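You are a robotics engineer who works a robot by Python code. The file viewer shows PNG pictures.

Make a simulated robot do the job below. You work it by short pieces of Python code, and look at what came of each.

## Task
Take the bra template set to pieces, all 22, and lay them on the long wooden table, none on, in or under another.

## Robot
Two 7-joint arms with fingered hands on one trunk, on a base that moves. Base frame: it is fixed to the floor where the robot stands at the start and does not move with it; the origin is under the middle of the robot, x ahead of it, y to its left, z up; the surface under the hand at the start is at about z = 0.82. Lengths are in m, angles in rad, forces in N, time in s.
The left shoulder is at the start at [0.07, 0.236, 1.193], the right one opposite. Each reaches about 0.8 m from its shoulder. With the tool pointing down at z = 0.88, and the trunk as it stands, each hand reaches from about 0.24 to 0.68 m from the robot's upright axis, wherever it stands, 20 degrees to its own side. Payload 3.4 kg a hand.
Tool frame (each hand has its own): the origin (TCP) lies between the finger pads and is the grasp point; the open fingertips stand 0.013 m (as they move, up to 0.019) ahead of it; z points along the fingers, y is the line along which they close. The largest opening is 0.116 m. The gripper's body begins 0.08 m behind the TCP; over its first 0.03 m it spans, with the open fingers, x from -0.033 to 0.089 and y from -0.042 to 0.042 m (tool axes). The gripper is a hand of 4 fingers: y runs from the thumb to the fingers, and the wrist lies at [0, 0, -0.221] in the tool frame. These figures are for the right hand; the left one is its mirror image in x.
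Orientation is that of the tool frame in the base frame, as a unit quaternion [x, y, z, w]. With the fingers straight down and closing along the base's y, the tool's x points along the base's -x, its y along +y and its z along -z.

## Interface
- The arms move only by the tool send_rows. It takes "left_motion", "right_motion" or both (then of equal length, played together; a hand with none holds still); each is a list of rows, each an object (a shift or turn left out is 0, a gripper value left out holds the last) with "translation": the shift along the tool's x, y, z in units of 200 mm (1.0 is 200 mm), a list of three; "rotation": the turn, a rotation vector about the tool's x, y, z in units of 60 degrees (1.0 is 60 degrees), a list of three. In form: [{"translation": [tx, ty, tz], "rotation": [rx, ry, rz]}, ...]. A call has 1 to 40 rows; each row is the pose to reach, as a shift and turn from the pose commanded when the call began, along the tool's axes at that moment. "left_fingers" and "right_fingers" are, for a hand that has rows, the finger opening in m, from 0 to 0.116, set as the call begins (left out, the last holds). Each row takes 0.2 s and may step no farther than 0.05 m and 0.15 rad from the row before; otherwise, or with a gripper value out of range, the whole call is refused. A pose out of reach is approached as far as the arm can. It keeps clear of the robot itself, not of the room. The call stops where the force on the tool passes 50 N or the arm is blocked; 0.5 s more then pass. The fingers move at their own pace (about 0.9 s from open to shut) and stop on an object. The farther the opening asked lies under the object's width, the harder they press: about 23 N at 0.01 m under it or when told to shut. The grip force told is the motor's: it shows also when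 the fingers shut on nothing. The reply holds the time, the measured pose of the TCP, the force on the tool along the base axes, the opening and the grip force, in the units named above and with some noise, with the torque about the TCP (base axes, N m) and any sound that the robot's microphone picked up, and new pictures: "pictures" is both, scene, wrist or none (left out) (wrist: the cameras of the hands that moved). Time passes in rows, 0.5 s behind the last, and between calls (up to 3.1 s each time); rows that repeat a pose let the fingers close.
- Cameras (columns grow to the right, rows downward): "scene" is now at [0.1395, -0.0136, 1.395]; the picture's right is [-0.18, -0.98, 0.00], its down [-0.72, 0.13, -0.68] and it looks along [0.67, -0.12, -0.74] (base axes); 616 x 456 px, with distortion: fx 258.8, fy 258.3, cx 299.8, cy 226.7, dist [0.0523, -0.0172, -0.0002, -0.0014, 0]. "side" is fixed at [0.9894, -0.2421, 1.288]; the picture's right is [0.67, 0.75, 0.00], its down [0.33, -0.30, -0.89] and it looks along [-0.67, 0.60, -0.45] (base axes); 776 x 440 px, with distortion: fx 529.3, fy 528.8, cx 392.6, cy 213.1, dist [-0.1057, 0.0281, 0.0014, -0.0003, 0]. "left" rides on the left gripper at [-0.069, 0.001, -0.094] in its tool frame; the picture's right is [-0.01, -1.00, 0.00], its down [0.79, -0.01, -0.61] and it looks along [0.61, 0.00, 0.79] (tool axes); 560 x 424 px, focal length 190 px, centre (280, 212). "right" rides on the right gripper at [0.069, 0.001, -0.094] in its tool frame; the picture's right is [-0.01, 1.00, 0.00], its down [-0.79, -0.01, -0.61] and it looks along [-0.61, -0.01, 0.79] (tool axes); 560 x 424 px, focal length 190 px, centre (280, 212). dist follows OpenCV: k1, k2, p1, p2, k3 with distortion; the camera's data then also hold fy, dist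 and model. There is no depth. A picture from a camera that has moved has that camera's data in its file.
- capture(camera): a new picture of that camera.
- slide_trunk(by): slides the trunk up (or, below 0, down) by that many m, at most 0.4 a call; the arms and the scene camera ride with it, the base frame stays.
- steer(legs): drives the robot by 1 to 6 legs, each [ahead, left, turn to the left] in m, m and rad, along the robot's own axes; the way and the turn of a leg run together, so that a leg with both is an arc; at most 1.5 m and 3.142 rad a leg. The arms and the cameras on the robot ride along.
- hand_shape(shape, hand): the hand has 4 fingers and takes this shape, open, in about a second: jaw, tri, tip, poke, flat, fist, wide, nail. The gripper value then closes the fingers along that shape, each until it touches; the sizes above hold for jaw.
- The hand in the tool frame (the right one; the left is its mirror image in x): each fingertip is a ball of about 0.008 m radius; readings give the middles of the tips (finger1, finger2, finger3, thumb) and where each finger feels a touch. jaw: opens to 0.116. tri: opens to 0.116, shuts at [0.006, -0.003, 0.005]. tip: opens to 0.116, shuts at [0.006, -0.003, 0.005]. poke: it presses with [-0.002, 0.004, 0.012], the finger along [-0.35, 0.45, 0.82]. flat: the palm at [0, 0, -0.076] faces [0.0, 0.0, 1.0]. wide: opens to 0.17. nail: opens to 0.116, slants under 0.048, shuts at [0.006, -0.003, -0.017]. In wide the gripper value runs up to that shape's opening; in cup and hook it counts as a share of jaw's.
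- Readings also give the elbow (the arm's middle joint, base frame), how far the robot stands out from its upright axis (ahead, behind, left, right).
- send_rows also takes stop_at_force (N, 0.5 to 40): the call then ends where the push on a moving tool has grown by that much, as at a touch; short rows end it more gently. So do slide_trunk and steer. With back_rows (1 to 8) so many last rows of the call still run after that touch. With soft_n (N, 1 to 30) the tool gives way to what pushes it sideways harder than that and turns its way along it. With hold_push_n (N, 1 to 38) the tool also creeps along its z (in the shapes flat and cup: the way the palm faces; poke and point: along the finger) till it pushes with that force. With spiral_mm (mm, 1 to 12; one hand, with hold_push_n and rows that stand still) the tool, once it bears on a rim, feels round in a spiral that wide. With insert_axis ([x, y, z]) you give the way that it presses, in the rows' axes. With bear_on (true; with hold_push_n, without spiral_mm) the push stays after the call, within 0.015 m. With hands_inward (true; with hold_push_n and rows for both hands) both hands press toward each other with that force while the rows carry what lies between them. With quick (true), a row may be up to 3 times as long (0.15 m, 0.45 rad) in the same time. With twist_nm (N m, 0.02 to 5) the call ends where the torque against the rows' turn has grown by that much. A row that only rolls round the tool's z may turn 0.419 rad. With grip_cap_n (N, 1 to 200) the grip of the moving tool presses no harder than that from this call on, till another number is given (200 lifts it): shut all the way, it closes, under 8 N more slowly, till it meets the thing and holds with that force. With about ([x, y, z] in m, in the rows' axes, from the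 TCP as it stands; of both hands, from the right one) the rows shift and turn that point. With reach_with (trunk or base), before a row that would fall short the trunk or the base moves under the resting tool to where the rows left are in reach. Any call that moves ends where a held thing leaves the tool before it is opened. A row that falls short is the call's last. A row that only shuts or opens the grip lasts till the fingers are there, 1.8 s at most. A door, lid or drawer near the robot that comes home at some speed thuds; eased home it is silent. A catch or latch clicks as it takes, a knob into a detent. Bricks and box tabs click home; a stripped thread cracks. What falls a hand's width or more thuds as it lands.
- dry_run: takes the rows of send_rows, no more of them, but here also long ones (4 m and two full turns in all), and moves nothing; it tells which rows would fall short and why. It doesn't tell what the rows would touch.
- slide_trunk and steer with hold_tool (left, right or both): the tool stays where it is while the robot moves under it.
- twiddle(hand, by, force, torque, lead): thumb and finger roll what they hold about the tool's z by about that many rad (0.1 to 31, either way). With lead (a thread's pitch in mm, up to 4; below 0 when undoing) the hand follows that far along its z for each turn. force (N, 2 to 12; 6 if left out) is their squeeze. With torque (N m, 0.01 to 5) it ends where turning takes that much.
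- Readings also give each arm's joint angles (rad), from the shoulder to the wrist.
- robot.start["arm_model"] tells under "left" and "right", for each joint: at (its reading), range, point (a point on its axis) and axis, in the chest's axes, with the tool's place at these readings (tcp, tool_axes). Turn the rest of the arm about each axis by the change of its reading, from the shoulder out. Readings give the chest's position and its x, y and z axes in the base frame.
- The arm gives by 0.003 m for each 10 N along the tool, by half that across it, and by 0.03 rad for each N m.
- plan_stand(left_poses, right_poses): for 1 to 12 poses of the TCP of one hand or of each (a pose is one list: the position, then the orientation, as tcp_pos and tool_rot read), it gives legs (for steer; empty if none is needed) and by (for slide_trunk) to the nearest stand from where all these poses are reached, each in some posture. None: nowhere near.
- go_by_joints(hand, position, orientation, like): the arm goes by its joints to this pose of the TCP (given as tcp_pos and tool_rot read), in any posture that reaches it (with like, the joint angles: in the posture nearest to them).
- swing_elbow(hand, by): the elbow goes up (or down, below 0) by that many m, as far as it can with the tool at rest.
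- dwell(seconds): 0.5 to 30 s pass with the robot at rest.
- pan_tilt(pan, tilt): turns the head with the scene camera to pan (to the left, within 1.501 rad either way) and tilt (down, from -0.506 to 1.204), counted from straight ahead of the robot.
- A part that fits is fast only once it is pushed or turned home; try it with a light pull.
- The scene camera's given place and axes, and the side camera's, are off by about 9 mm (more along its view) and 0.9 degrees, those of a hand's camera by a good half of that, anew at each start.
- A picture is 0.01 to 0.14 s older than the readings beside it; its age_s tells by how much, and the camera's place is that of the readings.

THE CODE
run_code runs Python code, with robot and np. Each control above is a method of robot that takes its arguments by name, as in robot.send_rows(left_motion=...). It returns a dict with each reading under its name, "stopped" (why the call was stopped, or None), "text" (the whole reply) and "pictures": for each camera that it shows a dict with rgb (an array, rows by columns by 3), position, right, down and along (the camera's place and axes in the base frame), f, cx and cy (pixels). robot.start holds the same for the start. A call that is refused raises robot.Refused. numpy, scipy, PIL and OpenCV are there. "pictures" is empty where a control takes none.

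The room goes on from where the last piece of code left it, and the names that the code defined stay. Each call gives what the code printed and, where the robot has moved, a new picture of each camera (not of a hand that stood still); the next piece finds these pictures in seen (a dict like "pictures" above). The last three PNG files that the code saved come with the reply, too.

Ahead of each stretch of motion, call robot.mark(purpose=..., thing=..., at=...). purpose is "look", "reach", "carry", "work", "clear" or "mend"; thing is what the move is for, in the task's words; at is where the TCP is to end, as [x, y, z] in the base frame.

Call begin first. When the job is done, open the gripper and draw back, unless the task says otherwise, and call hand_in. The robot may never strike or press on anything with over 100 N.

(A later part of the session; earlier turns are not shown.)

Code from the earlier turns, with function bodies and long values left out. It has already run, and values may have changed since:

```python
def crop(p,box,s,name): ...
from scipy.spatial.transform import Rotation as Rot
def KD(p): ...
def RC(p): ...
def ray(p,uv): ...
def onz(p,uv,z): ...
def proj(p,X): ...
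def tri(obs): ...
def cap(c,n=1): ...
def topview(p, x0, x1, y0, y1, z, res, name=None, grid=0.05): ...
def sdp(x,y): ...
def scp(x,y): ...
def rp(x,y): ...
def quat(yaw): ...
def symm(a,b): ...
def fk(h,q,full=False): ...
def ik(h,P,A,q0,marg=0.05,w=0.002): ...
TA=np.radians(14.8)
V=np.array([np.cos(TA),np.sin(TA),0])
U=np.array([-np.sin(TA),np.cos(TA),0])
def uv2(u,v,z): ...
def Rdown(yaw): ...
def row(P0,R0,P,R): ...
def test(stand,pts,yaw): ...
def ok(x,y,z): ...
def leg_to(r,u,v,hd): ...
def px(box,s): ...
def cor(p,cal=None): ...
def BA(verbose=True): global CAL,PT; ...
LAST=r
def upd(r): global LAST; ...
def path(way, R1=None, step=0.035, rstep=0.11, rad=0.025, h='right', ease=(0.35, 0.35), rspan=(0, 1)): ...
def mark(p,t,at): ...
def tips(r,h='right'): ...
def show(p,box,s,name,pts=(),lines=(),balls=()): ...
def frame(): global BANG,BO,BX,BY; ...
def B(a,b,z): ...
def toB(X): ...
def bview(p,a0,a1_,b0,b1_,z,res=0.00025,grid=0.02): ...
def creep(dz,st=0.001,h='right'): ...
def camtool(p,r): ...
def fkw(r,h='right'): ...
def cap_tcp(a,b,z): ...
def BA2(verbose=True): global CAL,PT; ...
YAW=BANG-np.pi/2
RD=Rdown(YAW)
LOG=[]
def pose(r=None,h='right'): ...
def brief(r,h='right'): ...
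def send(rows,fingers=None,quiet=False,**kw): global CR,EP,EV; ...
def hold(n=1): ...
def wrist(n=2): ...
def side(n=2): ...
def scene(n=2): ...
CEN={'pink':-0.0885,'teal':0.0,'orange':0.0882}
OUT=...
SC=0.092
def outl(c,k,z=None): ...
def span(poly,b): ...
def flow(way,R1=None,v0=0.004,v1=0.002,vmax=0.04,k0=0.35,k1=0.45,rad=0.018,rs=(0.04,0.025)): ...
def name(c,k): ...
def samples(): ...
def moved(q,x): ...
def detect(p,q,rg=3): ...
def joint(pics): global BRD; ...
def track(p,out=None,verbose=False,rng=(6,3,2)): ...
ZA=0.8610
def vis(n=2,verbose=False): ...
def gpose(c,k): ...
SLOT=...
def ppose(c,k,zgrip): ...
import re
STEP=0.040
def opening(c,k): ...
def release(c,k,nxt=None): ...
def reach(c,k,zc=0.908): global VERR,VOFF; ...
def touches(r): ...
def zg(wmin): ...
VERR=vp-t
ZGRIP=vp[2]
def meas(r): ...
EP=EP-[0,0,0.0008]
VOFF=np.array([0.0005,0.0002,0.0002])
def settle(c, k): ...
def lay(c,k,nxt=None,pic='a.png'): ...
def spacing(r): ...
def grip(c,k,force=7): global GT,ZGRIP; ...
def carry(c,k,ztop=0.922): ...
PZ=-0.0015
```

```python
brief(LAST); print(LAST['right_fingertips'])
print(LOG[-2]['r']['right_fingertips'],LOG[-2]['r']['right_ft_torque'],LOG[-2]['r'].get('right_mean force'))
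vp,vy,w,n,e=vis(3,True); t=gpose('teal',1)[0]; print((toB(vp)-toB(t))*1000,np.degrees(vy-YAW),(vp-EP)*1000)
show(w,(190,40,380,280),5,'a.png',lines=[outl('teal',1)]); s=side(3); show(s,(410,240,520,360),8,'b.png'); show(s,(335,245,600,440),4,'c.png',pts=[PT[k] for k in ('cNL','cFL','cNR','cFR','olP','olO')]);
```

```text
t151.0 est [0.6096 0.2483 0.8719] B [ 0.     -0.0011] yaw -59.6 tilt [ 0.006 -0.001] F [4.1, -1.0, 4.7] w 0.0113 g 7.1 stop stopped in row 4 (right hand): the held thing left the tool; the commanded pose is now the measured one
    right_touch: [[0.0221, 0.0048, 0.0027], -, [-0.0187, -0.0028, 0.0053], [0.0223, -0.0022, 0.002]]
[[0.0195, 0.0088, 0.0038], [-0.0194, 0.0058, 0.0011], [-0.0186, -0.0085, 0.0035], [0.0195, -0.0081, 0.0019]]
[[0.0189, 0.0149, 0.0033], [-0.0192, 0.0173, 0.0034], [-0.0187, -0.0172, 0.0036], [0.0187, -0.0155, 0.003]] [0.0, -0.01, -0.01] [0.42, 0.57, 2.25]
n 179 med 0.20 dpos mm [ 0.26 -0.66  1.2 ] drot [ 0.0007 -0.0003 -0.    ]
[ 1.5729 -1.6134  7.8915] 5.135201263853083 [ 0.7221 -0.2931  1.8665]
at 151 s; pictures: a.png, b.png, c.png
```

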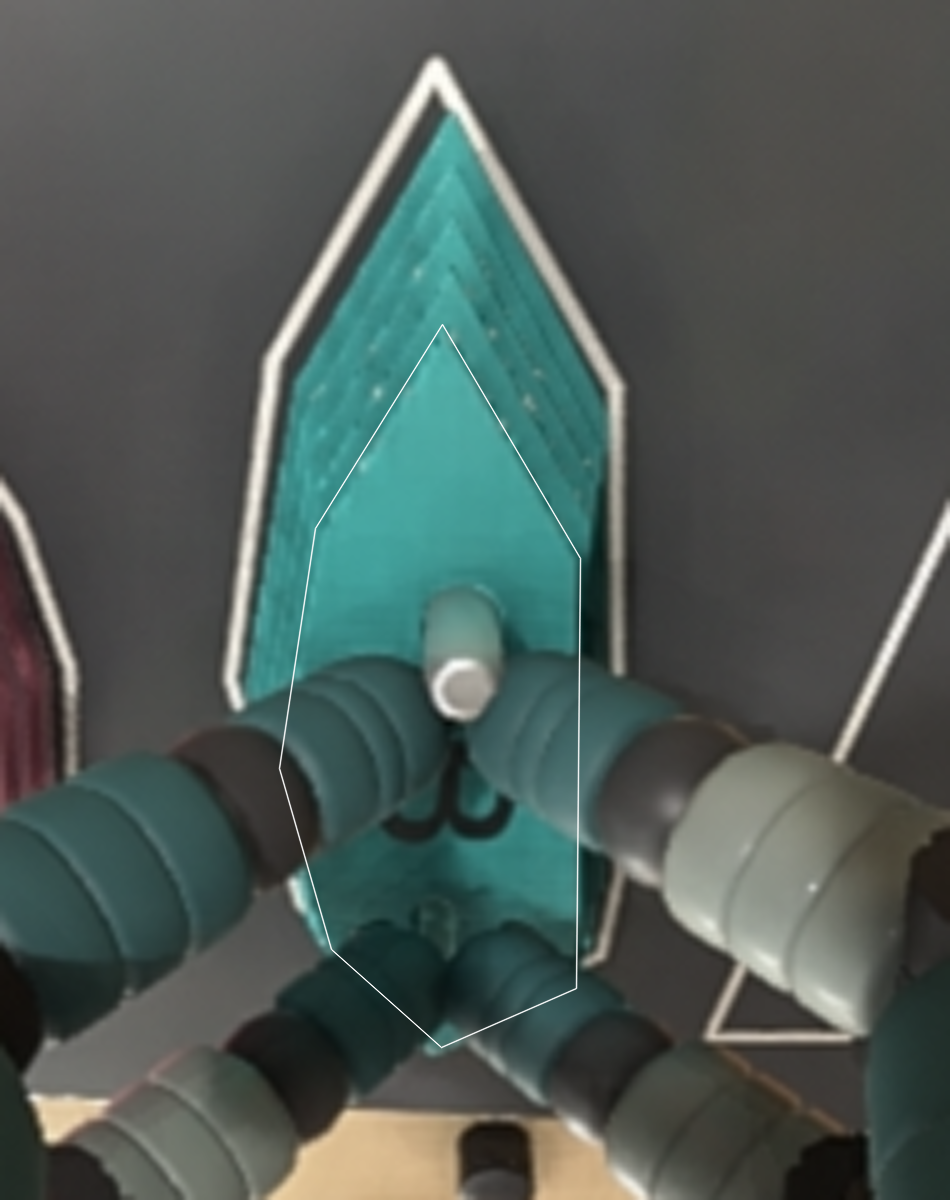

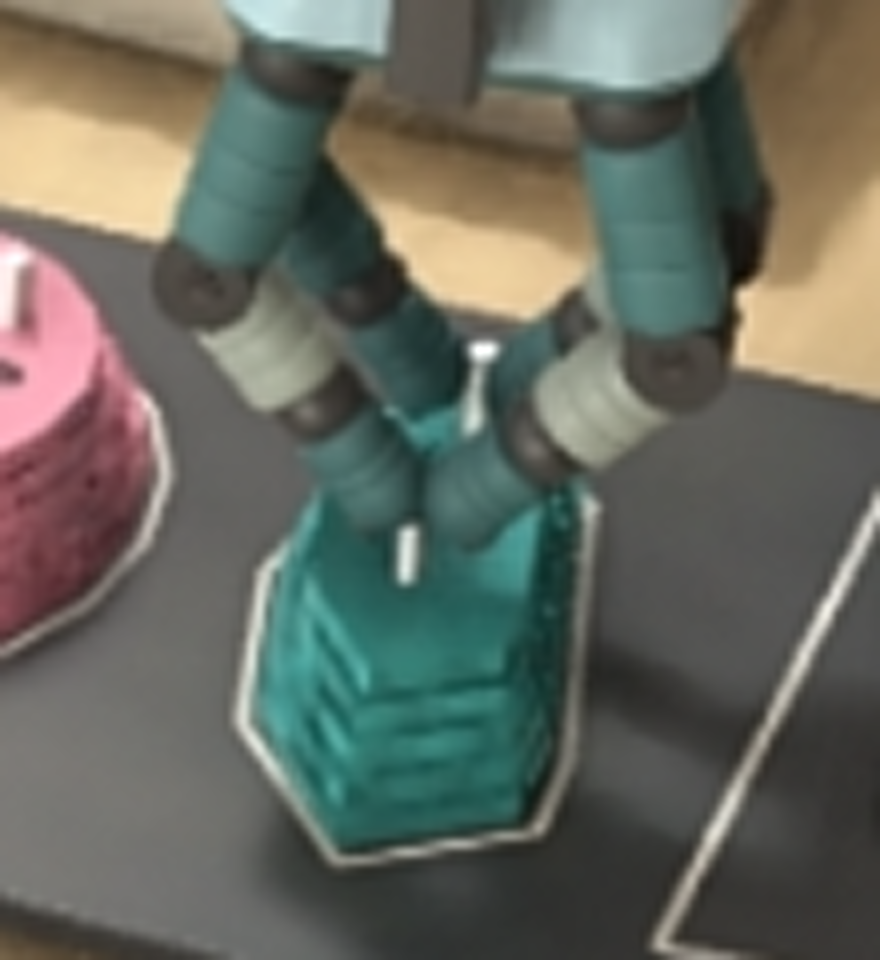

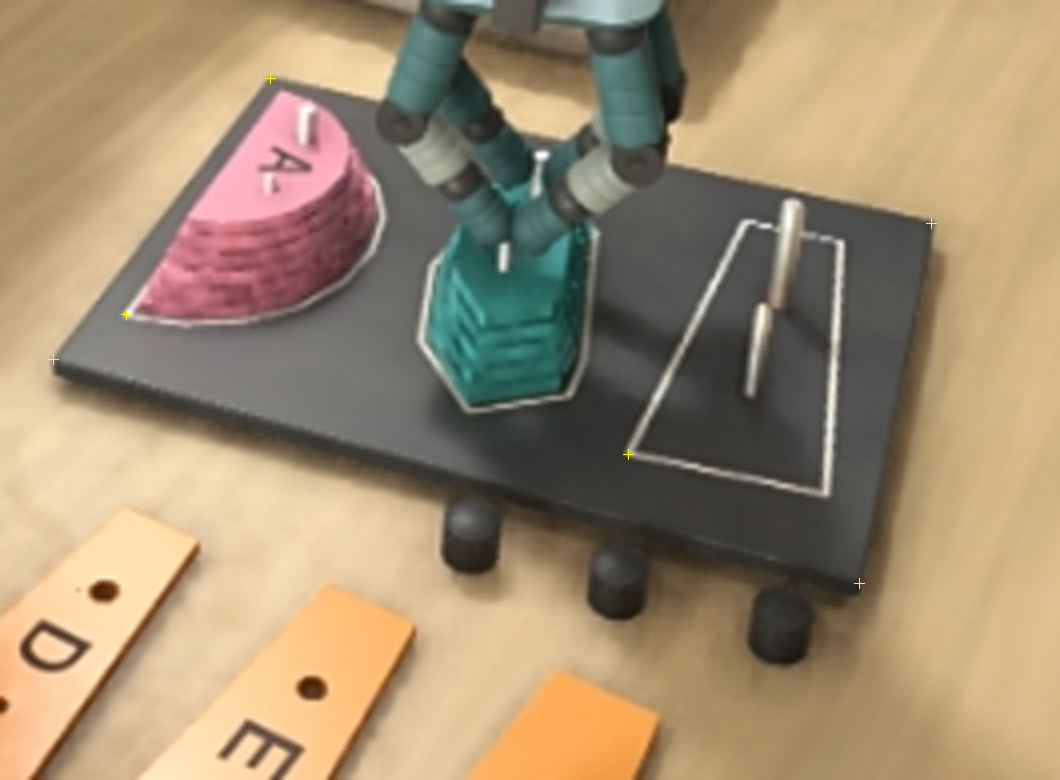

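```python
BOFF={('teal',1):-0.006,('teal',2):-0.004,('teal',3):-0.002}
def gpose(c,k):
    b0=BOFF.get((c,k),0.0); poly=OUT[c]*(1+SC*k)-[0,b0]; best=None
    for d in np.radians(np.arange(-8,8.1,0.25)):
        q=poly@np.array([[np.cos(d),-np.sin(d)],[np.sin(d),np.cos(d)]])
        s1,s2=span(q,0.019),span(q,-0.019); e=abs(np.mean(s1)-np.mean(s2))
        if best is None or e<best[0]: best=(e,d,np.mean([s1,s2]),s1[1]-s1[0],s2[1]-s2[0])
    e,d,m,w1,w2=best
    return B(CEN[c]+m*np.cos(d),b0+m*np.sin(d),ZA-0.005*k+zg(min(w1,w2))),d,m,w1,w2
def ppose(c,k,zgrip):
    t,d,m,w1,w2=gpose(c,k); u,v=SLOT[(c,k)]
    return uv2(u+BOFF.get((c,k),0.0),v,zgrip+0.005*(k+1)-STEP)+m*(np.cos(d)*V+np.sin(d)*U),Rdown(TA-np.pi/2+d)
t,d,m,w1,w2=gpose('teal',1); print(np.degrees(d),m,w1,w2)
CR=Rot.from_quat(LAST['right_tool_rot']); EP=EP+[0,0,0.0012]
P,R=pose(); g=t-VOFF; mark('mend',name('teal',1),g); Rg=Rdown(YAW+d)
rows=hold(2)+[row(P,R,[g[0],g[1],P[2]-0.001],Rg),row(P,R,g+[0,0,0.003],Rg),row(P,R,g,Rg)]
r=send(rows,opening('teal',1)+0.002)
vp,vy,w,n,e=vis(3,True); VERR=vp-t; print((toB(vp)-toB(t))*1000,np.degrees(vy-YAW-d),(vp-EP)*1000)
show(w,(190,40,380,280),4,'a.png',lines=[outl('teal',1)]);
```

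```text
7.499999999999999 -0.000541974864514321 0.03462694418702997 0.03612331769576899
t154.3 est [0.6101 0.244  0.8639] B [-0.0013 -0.0053] yaw -56.9 tilt [-0.002 -0.004] F [0.2, 1.2, 2.4] w 0.0342 g 0.0 stop None
    right_touch: [[0.0176, 0.0179, 0.0072], [-0.0192, 0.0197, 0.0083], -, -]
    meas-pred mm [-0.8  1.2 -1.9]
n 165 med 0.16 dpos mm [-0.78  0.1  -0.45] drot [-0.     -0.0035 -0.0006]
[-0.708   1.2091 -1.6302] 0.3176752169063704 [-0.076   0.3952  0.3757]
at 154 s; pictures: scene, right, side, a.png
```

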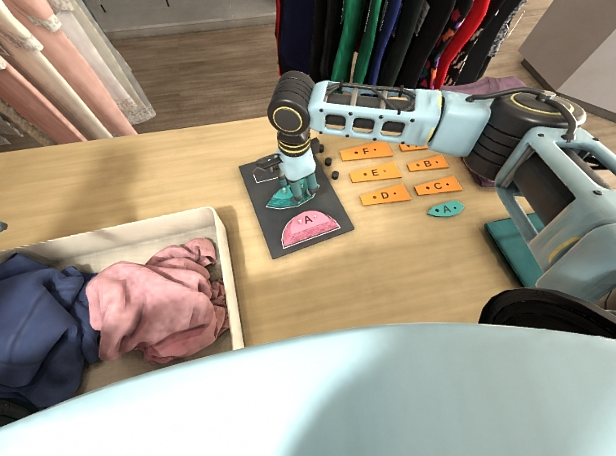

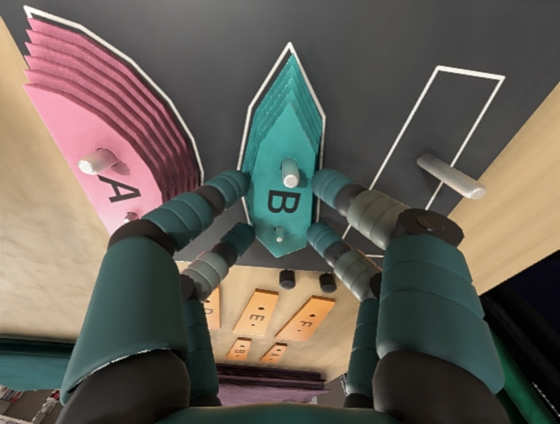

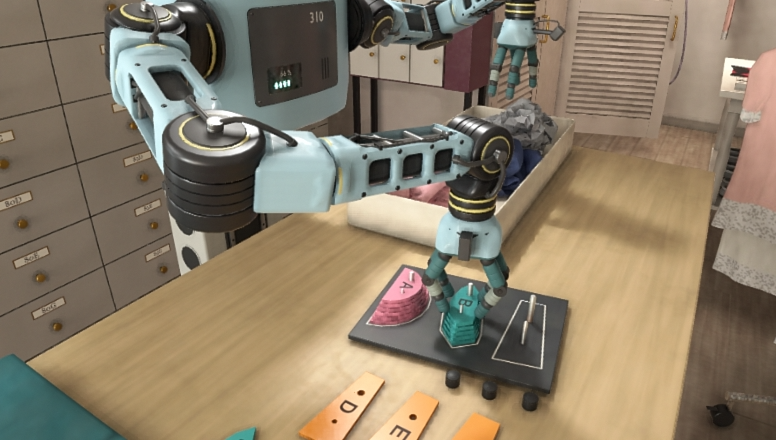

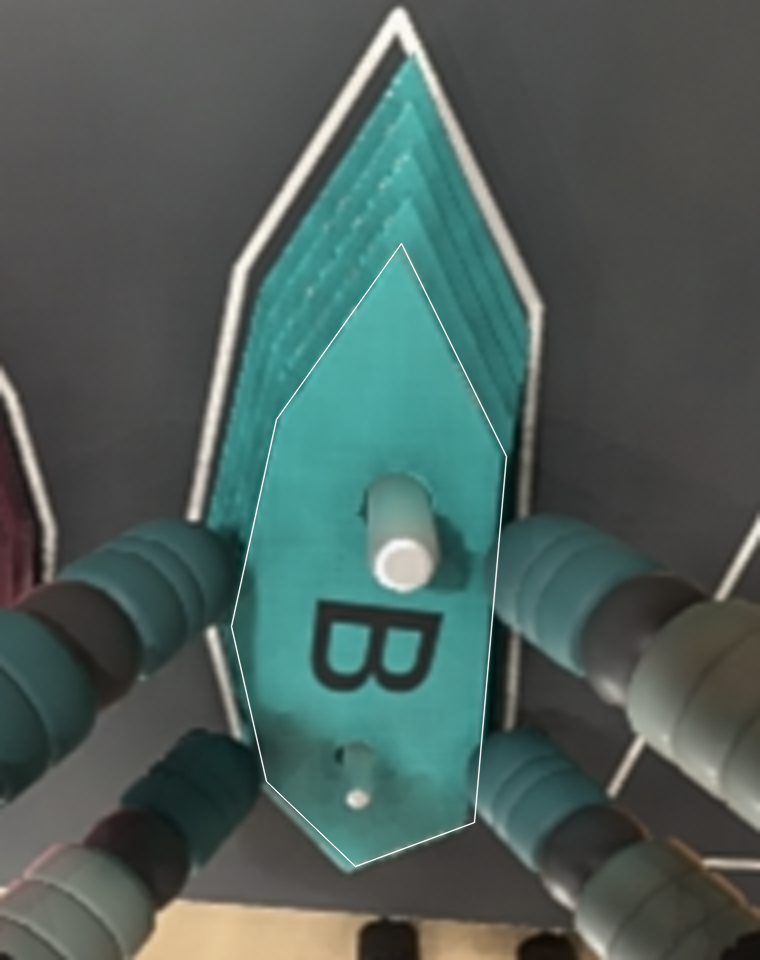

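```python
P,R=pose(); g=P+0.0007*BX; mark('mend',name('teal',1),g)
r=send([row(P,R,g,R)]*3,0.0,grip_cap_n=7); print(r['right_fingertips'],spacing(r))
vp,vy,w,n,e=vis(3,True); ZGRIP=vp[2]; print((toB(vp)-toB(t))*1000)
show(w,(190,40,380,280),4,'a.png',lines=[outl('teal',1)]); show(side(3),(410,240,520,360),8,'b.png');
```

```text
t156.0 est [0.6105 0.2444 0.8642] B [-0.0008 -0.005 ] yaw -56.9 tilt [ 0.001 -0.003] F [0.5, 2.2, 3.8] w 0.0191 g 7.4 stop None
    right_mean force: [0.59, 0.85, 6.89]
    right_touch: [[0.0196, 0.0179, 0.012], [-0.0164, 0.019, 0.0137], [-0.0192, -0.0181, 0.0129], [0.0152, -0.0165, 0.0125]]
    meas-pred mm [-0.6  0.3  0.6]
[[0.0189, 0.0165, 0.0041], [-0.0185, 0.0172, 0.0037], [-0.0185, -0.0162, 0.0043], [0.019, -0.0148, 0.0048]] (np.float64(0.0313), np.float64(0.0334))
n 161 med 0.17 dpos mm [-0.59  0.22  1.7 ] drot [-0.001  -0.0017 -0.0011]
[-0.1886  1.4697  0.7459]
at 157 s; pictures: scene, right, side, a.png, b.png
```

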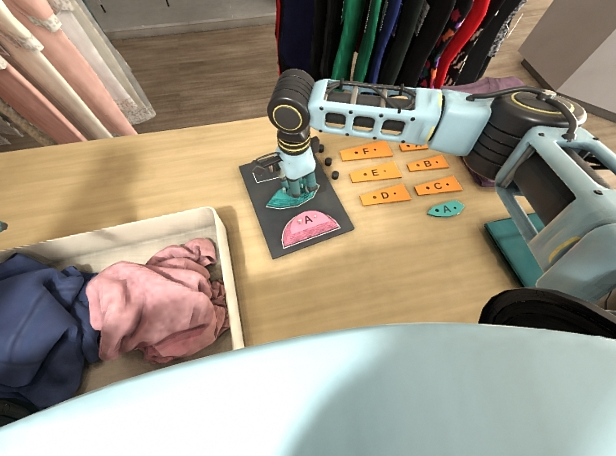

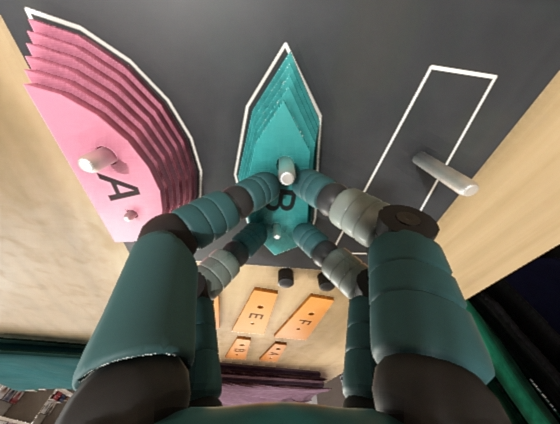

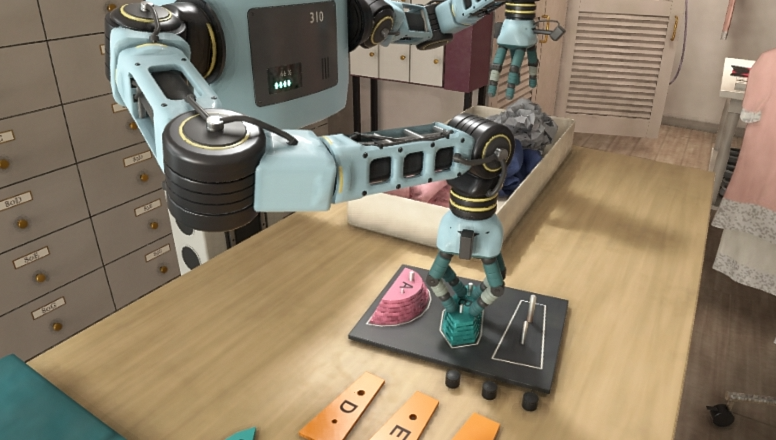

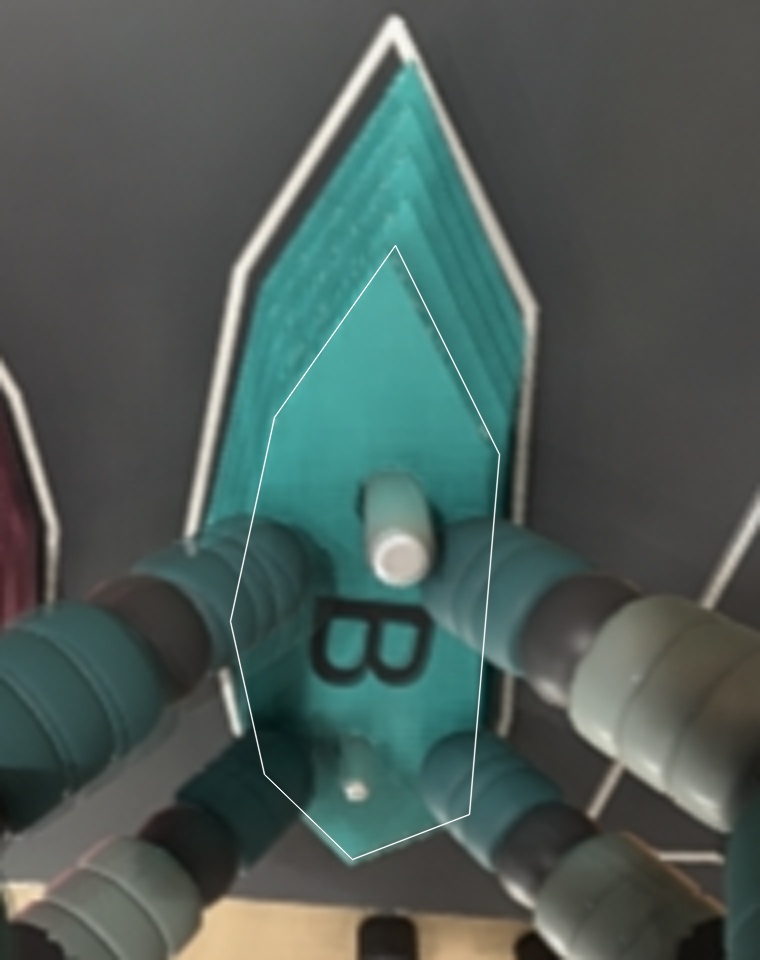

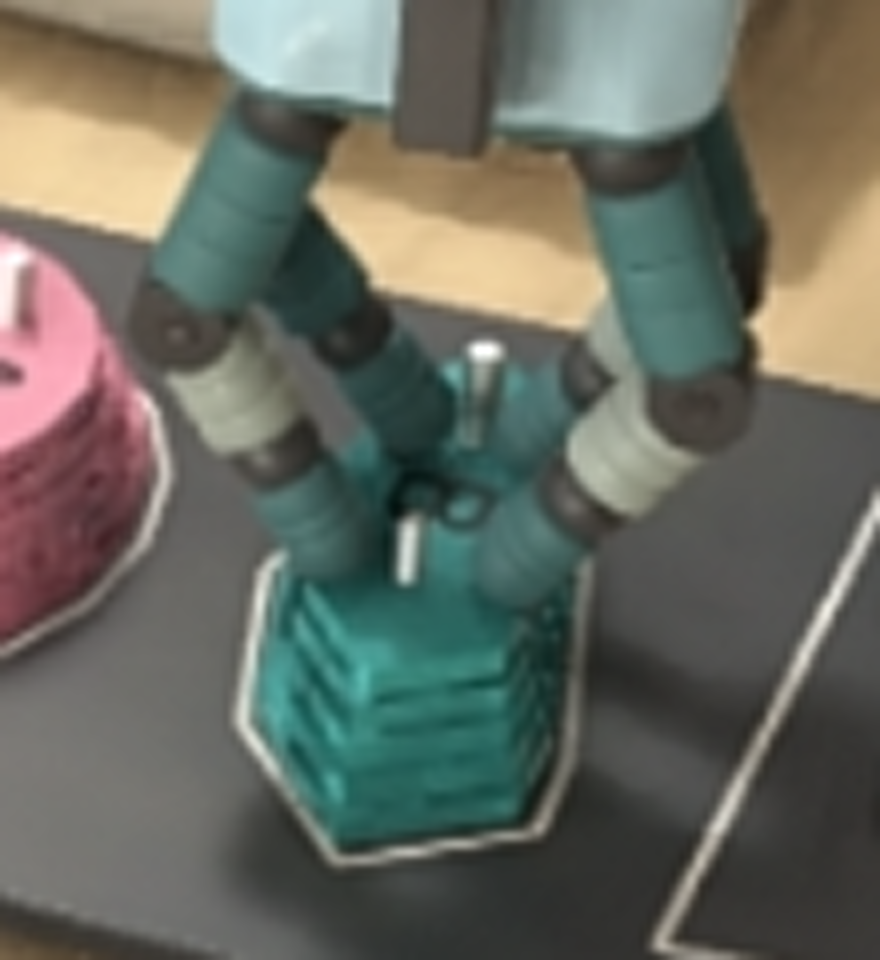

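```python
def carry(c,k,ztop=0.922,force=12):
    t,Rp=ppose(c,k,ZGRIP); t[2]+=PZ; P,R=pose(); mark('carry',name(c,k),t); w0=LAST['right_width']
    rows=flow([[P[0],P[1],ztop],[t[0],t[1],0.88],t],Rp,v0=0.002,k0=0.33,v1=0.002,k1=0.5,rad=0.018,rs=(ztop-0.015-P[2],0.025))
    dr=robot.dry_run(right_motion=rows)['text']; assert 'short' not in dr,dr
    r=send(rows,quiet=True,grip_cap_n=force); T=touches(r)
    print('carry',c,k,len(rows),'rows; est-target mm',((EP-t)*1000).round(1),'F',r['right_ft_force'],'g',r['right_grasp_force'],'w',r['right_width'],'touch',T,'stop',r['stopped'],re.findall('heard.*',r['text']))
    assert not r['stopped'] and abs(r['right_width']-w0)<0.006
    return r
PZ=-0.0005
lay('teal',1,('teal',2),'b.png')
for kk in (2,3,4,5):
    t,Rp=ppose('teal',kk,0.872-0.005*kk); P,R=pose()
    print(kk,robot.dry_run(right_motion=[row(P,R,gpose('teal',2)[0]+[0,0,0.05],RD),row(P,R,t+[0,0,0.05],Rp),row(P,R,t,Rp)])['text'][:200])
```

```text
carry teal 1 22 rows; est-target mm [ 79.  376.2  40.6] F [1.3, -0.7, 3.2] g 12.1 w 0.0048 touch [None, None, None, None] stop stopped in row 6 (right hand): the held thing left the tool; the commanded pose is now the measured one []
Traceback (most recent call last):
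  File "code60", line 11, in <module>
    lay('teal',1,('teal',2),'b.png')
    ~~~^^^^^^^^^^^^^^^^^^^^^^^^^^^^^
  File "code53", line 17, in lay
    carry(c,k); w=wrist(2); show(w,(100,40,460,300),2,pic); settle(c,k); release(c,k,nxt)
    ~~~~~^^^^^
  File "code60", line 8, in carry
    assert not r['stopped'] and abs(r['right_width']-w0)<0.006
           ^^^^^^^^^^^^^^^^^^^^^^^^^^^^^^^^^^^^^^^^^^^^^^^^^^^
AssertionError
at 159 s; pictures: scene, right, side
```

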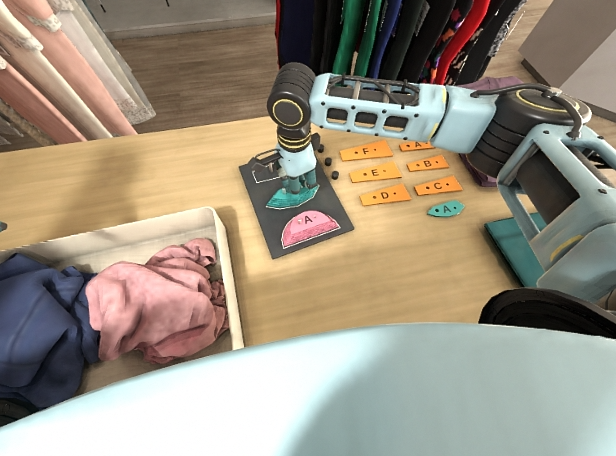

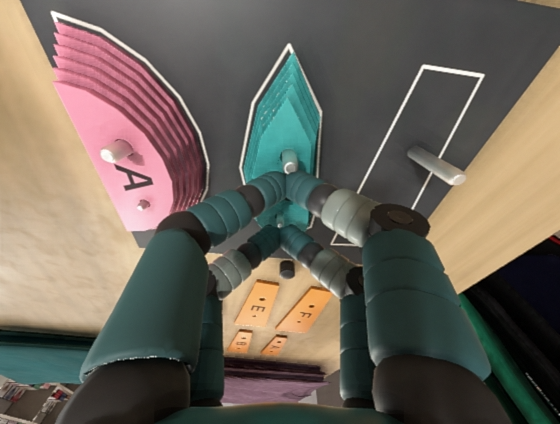

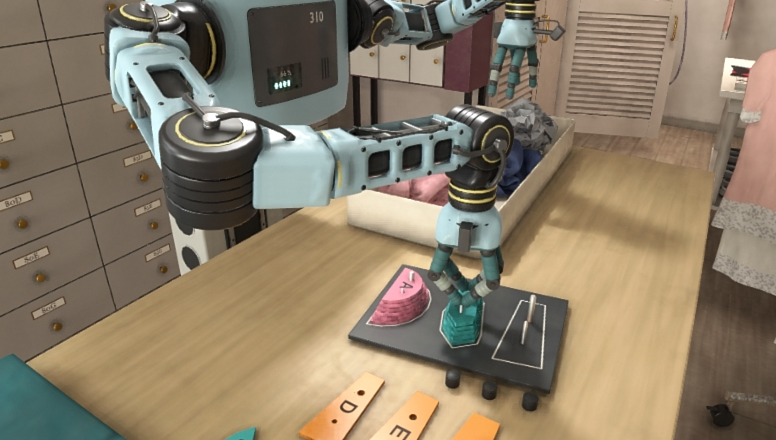

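```python
brief(LAST); print(LAST['right_fingertips'])
vp,vy,w,n,e=vis(3,True); t=gpose('teal',1)[0]; print((toB(vp)-toB(t))*1000,np.degrees(vy-YAW),(vp-EP)*1000)
for L in LOG[-14:]:
    r=L['r']; print(r['time'],(L['d']*1000).round(1),toB(L['m']).round(4),r['right_width'],r['right_grasp_force'],r['right_ft_force'],r['right_ft_torque'],r['right_joint angles'],r['chest position'])
show(w,(190,30,380,280),5,'a.png',lines=[outl('teal',1)]); s=side(4); show(s,(410,240,520,360),8,'b.png');
```

```text
t158.9 est [0.61   0.2434 0.8768] B [-0.0017 -0.0057] yaw -57.0 tilt [ 0.002 -0.001] F [1.3, -0.7, 3.2] w 0.0048 g 12.1 stop stopped in row 6 (right hand): the held thing left the tool; the commanded pose is now the measured one
[[0.019, 0.0089, 0.0011], [-0.019, 0.0048, 0.0008], [-0.0199, -0.006, 0.0011], [0.0184, -0.0025, 0.0025]]
n 189 med 0.24 dpos mm [-0.32 -0.09 -0.51] drot [ 0.0003 -0.0027  0.0007]
[-0.7488  0.4621 11.1144] 7.790877677087243 [0.363  0.2781 0.2607]
126.6 [ -7.6 241.    8.3] [0.0875 0.0007 0.8456] 0.0409 0.0 [0.2, 0.5, 1.6] [-0.05, 0.02, -0.01] [1.274, 0.199, -1.497, 1.07, 1.306, -1.44, 0.668] [0.1471, 0.1947, 1.1917]
127.8 [0. 0. 0.] [0.087  0.0006 0.8464] 0.0307 6.7 [0.2, 0.7, 5.8] [-0.01, 0.04, 0.0] [1.276, 0.199, -1.496, 1.07, 1.306, -1.442, 0.668] [0.1466, 0.1947, 1.1917]
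131.9 [  76.9 -219.5   -9.3] [ 0.0639 -0.2323  0.8372] 0.0293 6.8 [-0.4, -0.5, 0.2] [-0.03, -0.04, -0.02] [1.255, 0.698, -1.47, 1.162, 1.388, -1.377, 0.44] [0.1487, 0.194, 1.1897]
133.0 [0. 0. 0.] [ 0.0632 -0.2326  0.8357] 0.0431 0.2 [0.4, 0.5, -0.2] [0.0, -0.03, -0.01] [1.253, 0.7, -1.47, 1.164, 1.388, -1.375, 0.44] [0.1487, 0.1939, 1.1896]
136.2 [-158.   182.2   33.8] [-0.0011  0.0014  0.8699] 0.0269 0.1 [0.4, 0.0, 2.2] [0.0, -0.06, -0.01] [1.288, 0.466, -1.527, 1.642, 1.311, -1.504, 0.904] [0.1477, 0.1945, 1.1899]
137.5 [0. 0. 0.] [-0.0024  0.0017  0.8707] 0.0176 7.1 [0.1, 0.0, 5.6] [0.0, -0.01, 0.03] [1.29, 0.466, -1.527, 1.642, 1.312, -1.506, 0.902] [0.1456, 0.1946, 1.1904]
142.1 [ -10.9 -363.4  -34.6] [-0.1684 -0.3227  0.835 ] 0.0156 6.8 [0.6, -1.1, 4.7] [-0.06, -0.04, -0.01] [1.093, 1.578, -1.531, 1.997, 1.382, -1.171, 0.361] [0.1464, 0.1934, 1.1912]
144.2 [0. 0. 0.] [-0.1681 -0.3225  0.8363] 0.0317 0.1 [0.0, -0.6, -0.4] [0.02, -0.02, 0.01] [1.093, 1.58, -1.531, 1.998, 1.386, -1.171, 0.361] [0.1466, 0.1931, 1.1911]
148.4 [ 13.1 362.6  29.4] [-0.0001 -0.0003  0.8644] 0.0317 0.0 [-0.8, -0.3, 2.5] [-0.07, 0.02, -0.03] [1.246, 0.461, -1.491, 1.63, 1.271, -1.522, 0.885] [0.1468, 0.1959, 1.1907]
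149.7 [-1.5 -0.7  0.4] [-0.0011 -0.0005  0.8652] 0.0231 6.9 [1.4, 1.3, 4.8] [0.0, -0.01, -0.01] [1.244, 0.468, -1.491, 1.641, 1.269, -1.52, 0.888] [0.147, 0.196, 1.1907]
151.0 [ -78.9 -375.4  -30.4] [ 0.     -0.0011  0.8719] 0.0113 7.1 [4.1, -1.0, 4.7] [0.04, 0.06, -0.13] [1.255, 0.468, -1.477, 1.646, 1.278, -1.538, 0.892] [0.1474, 0.1953, 1.1909]
154.3 [ 1. -5. -8.] [-0.0014 -0.0047  0.8632] 0.0342 0.0 [0.2, 1.2, 2.4] [0.0, -0.04, 0.02] [1.239, 0.476, -1.485, 1.637, 1.272, -1.524, 0.836] [0.1469, 0.1956, 1.1908]
156.0 [0.6 0.3 0. ] [-0.0011 -0.0047  0.8646] 0.0191 7.4 [0.5, 2.2, 3.8] [0.02, 0.0, 0.01] [1.243, 0.476, -1.484, 1.637, 1.276, -1.525, 0.834] [0.1463, 0.1954, 1.1904]
158.9 [ -79.5 -377.2  -28. ] [-0.0017 -0.0057  0.8768] 0.0048 12.1 [1.3, -0.7, 3.2] [0.09, 0.0, 0.01] [1.253, 0.483, -1.466, 1.658, 1.285, -1.55, 0.843] [0.1474, 0.196, 1.1918]
at 159 s; pictures: a.png, b.png
```

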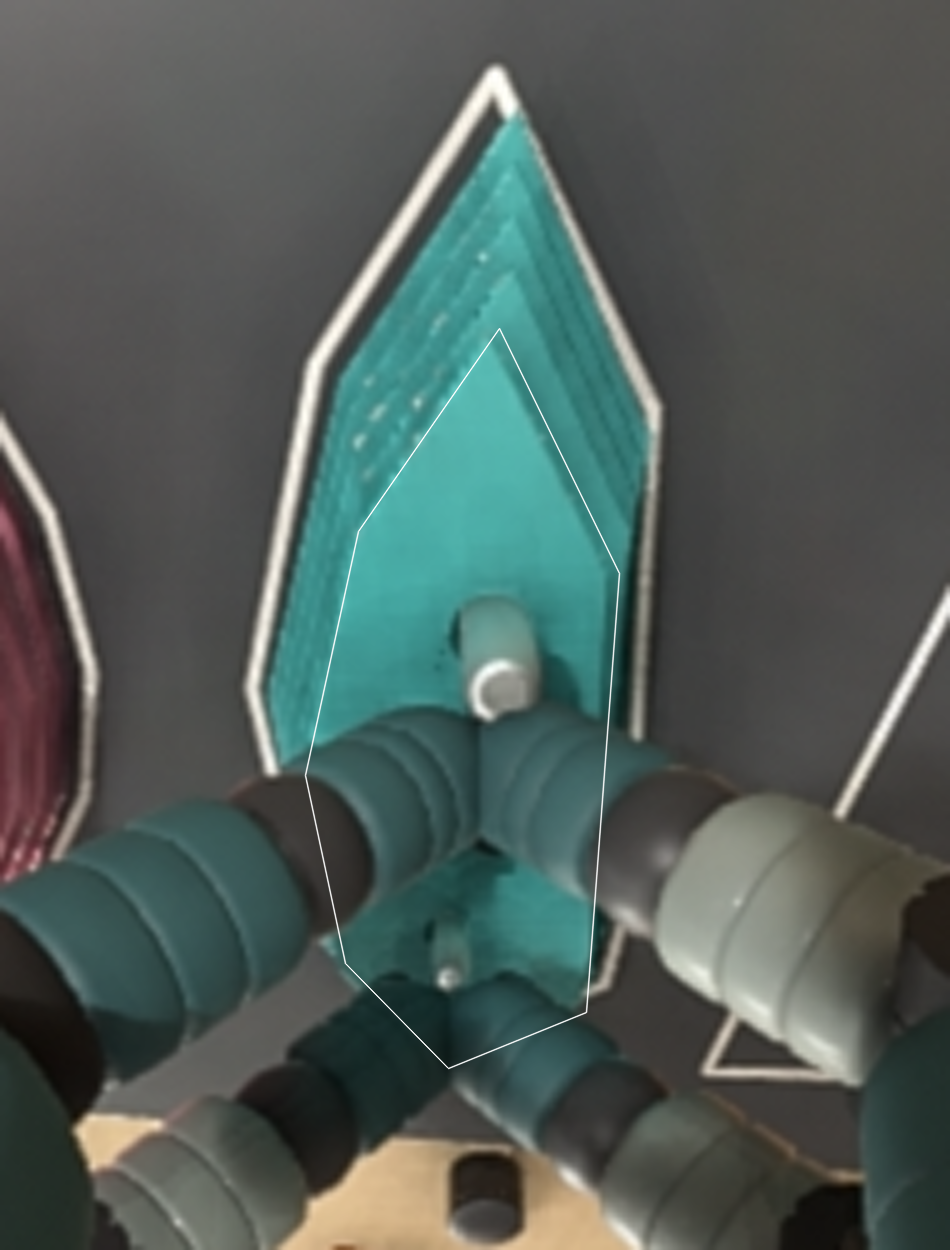

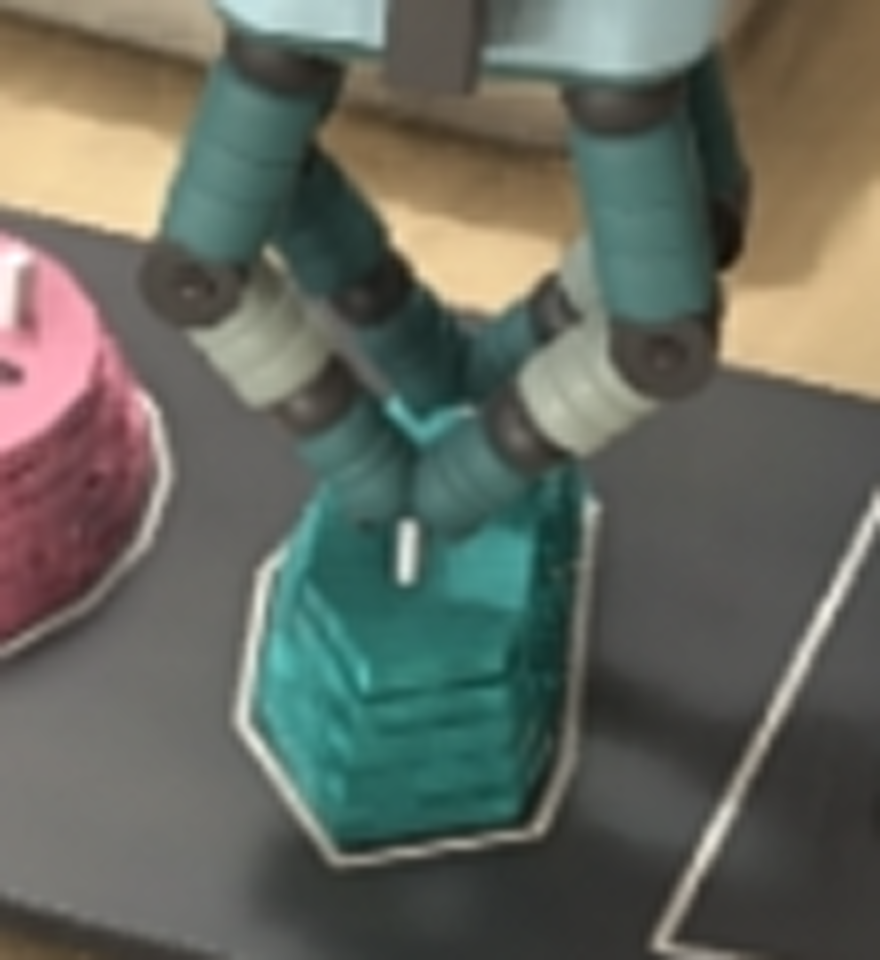

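```python
BOFF[('teal',1)]=-0.002
t,d,m,w1,w2=gpose('teal',1); print(np.degrees(d),m,w1,w2)
CR=Rot.from_quat(LAST['right_tool_rot'])
P,R=pose(); g=t-(vp-EP)+0.0003*BX; mark('mend',name('teal',1),g); Rg=Rdown(YAW+d)
rows=hold(1)+[row(P,R,[g[0],g[1],P[2]-0.002],Rg),row(P,R,g+[0,0,0.005],Rg),row(P,R,g+[0,0,0.0015],Rg),row(P,R,g,Rg)]
r=send(rows,opening('teal',1)+0.004)
vp,vy,w,n,e=vis(3,True); VERR=vp-t; print((toB(vp)-toB(t))*1000,np.degrees(vy-YAW-d),(vp-EP)*1000,r['right_fingertips'])
show(w,(190,40,380,280),4,'a.png',lines=[outl('teal',1)]);
```

```text
6.25 -0.0008606050993816743 0.033272808423885344 0.03641991188260598
t161.6 est [0.6086 0.2464 0.8655] B [-0.0016 -0.0024] yaw -58.4 tilt [ 0.001 -0.003] F [-0.3, 0.1, 0.6] w 0.035 g 0.0 stop None
    right_touch: [-, [-0.0189, 0.0196, 0.0084], -, -]
    meas-pred mm [-0.8 -0.8 -0.2]
n 165 med 0.17 dpos mm [-0.64 -0.08 -1.6 ] drot [-0.0007 -0.0051 -0.    ]
[-0.4906 -0.2488 -1.1   ] 0.06567740958770388 [ 0.2408  0.1776 -0.6978] [[0.0181, 0.0257, 0.0045], [-0.0185, 0.0259, 0.0052], [-0.0188, -0.0256, 0.0045], [0.0173, -0.026, 0.005]]
at 162 s; pictures: scene, right, side, a.png
```

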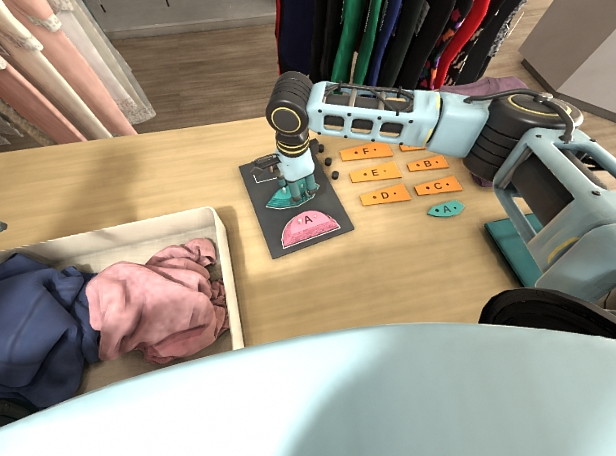

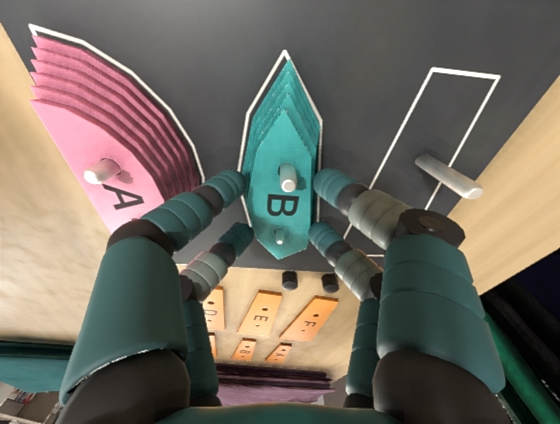

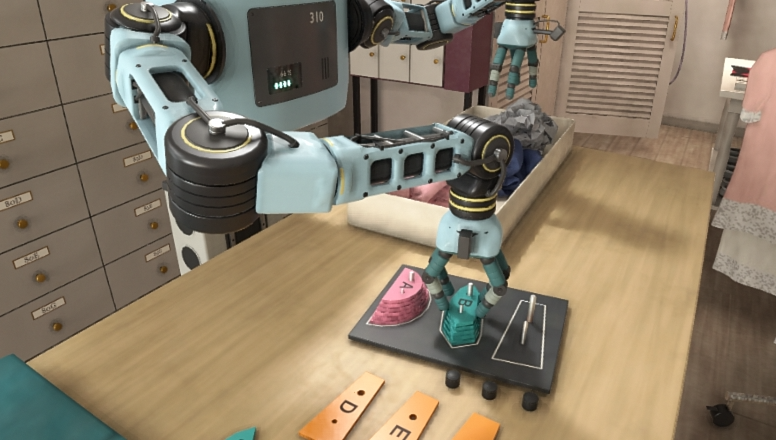

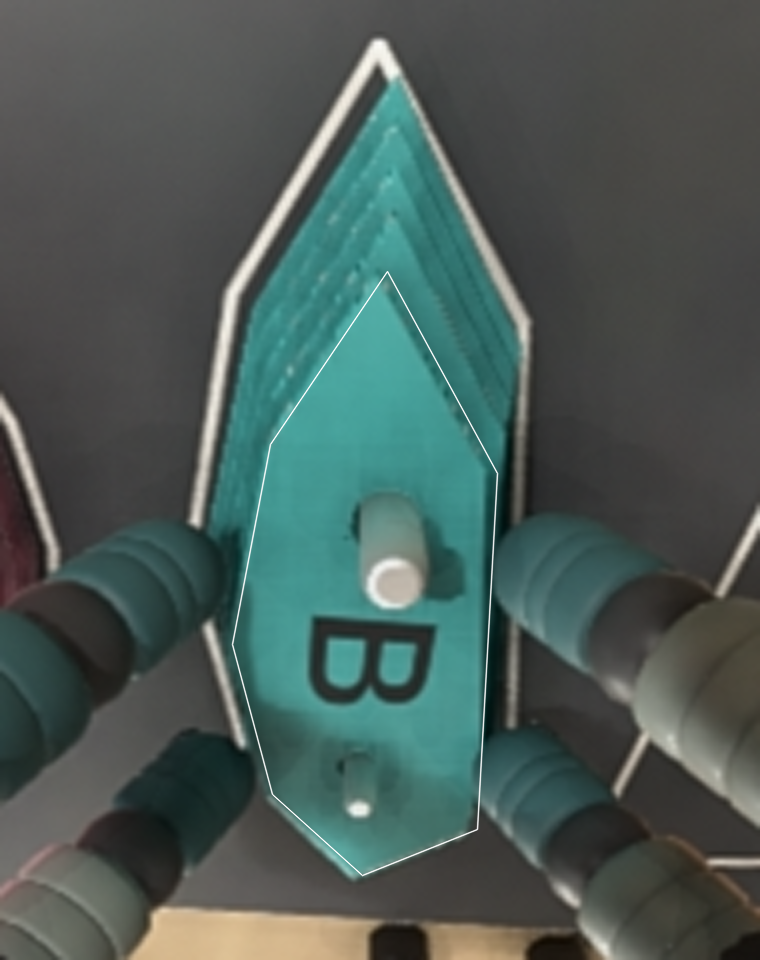

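```python
P,R=pose(); g=P+0.0007*BX+[0,0,0.0013]; mark('mend',name('teal',1),g)
r=send([row(P,R,g,R)])
vp,vy,w,n,e=vis(2); print((toB(vp)-toB(t))*1000)
r=send(hold(1),0.0,grip_cap_n=7); print(r['right_fingertips'],spacing(r),r['right_ft_torque'])
vp,vy,w,n,e=vis(3,True); ZGRIP=vp[2]; print((toB(vp)-toB(t))*1000)
show(w,(190,40,380,280),5,'a.png',lines=[outl('teal',1)]); show(side(3),(410,240,520,360),8,'b.png');
```

```text
t161.8 est [0.6089 0.2464 0.8662] B [-0.0015 -0.0025] yaw -58.4 tilt [ 0.001 -0.003] F [0.0, 1.2, 0.0] w 0.0348 g 0.1 stop None
    right_touch: [-, [-0.0187, 0.0198, 0.0091], -, -]
    meas-pred mm [-1.  -0.7 -1.4]
[-0.6723 -0.4057 -1.1631]
t162.9 est [0.6086 0.2468 0.8665] B [-0.0016 -0.0021] yaw -58.4 tilt [ 0.002 -0.001] F [0.7, 0.0, 3.4] w 0.0235 g 7.0 stop None
    right_mean force: [-0.04, -0.21, 1.26]
    right_touch: [[0.0159, 0.0184, 0.0133], [-0.021, 0.02, 0.0117], [-0.0142, -0.0178, 0.0127], [0.0147, -0.0161, 0.0121]]
    meas-pred mm [-0.8  1.   0.9]
[[0.0192, 0.0171, 0.0033], [-0.0189, 0.0193, 0.0035], [-0.019, -0.017, 0.0028], [0.018, -0.0164, 0.0037]] (np.float64(0.0335), np.float64(0.0363)) [-0.01, 0.01, 0.0]
n 167 med 0.20 dpos mm [-0.52 -0.21 -0.07] drot [-0.0001 -0.0029  0.0007]
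[-0.4706  0.0472  1.3564]
at 163 s; pictures: scene, right, side, a.png, b.png
```

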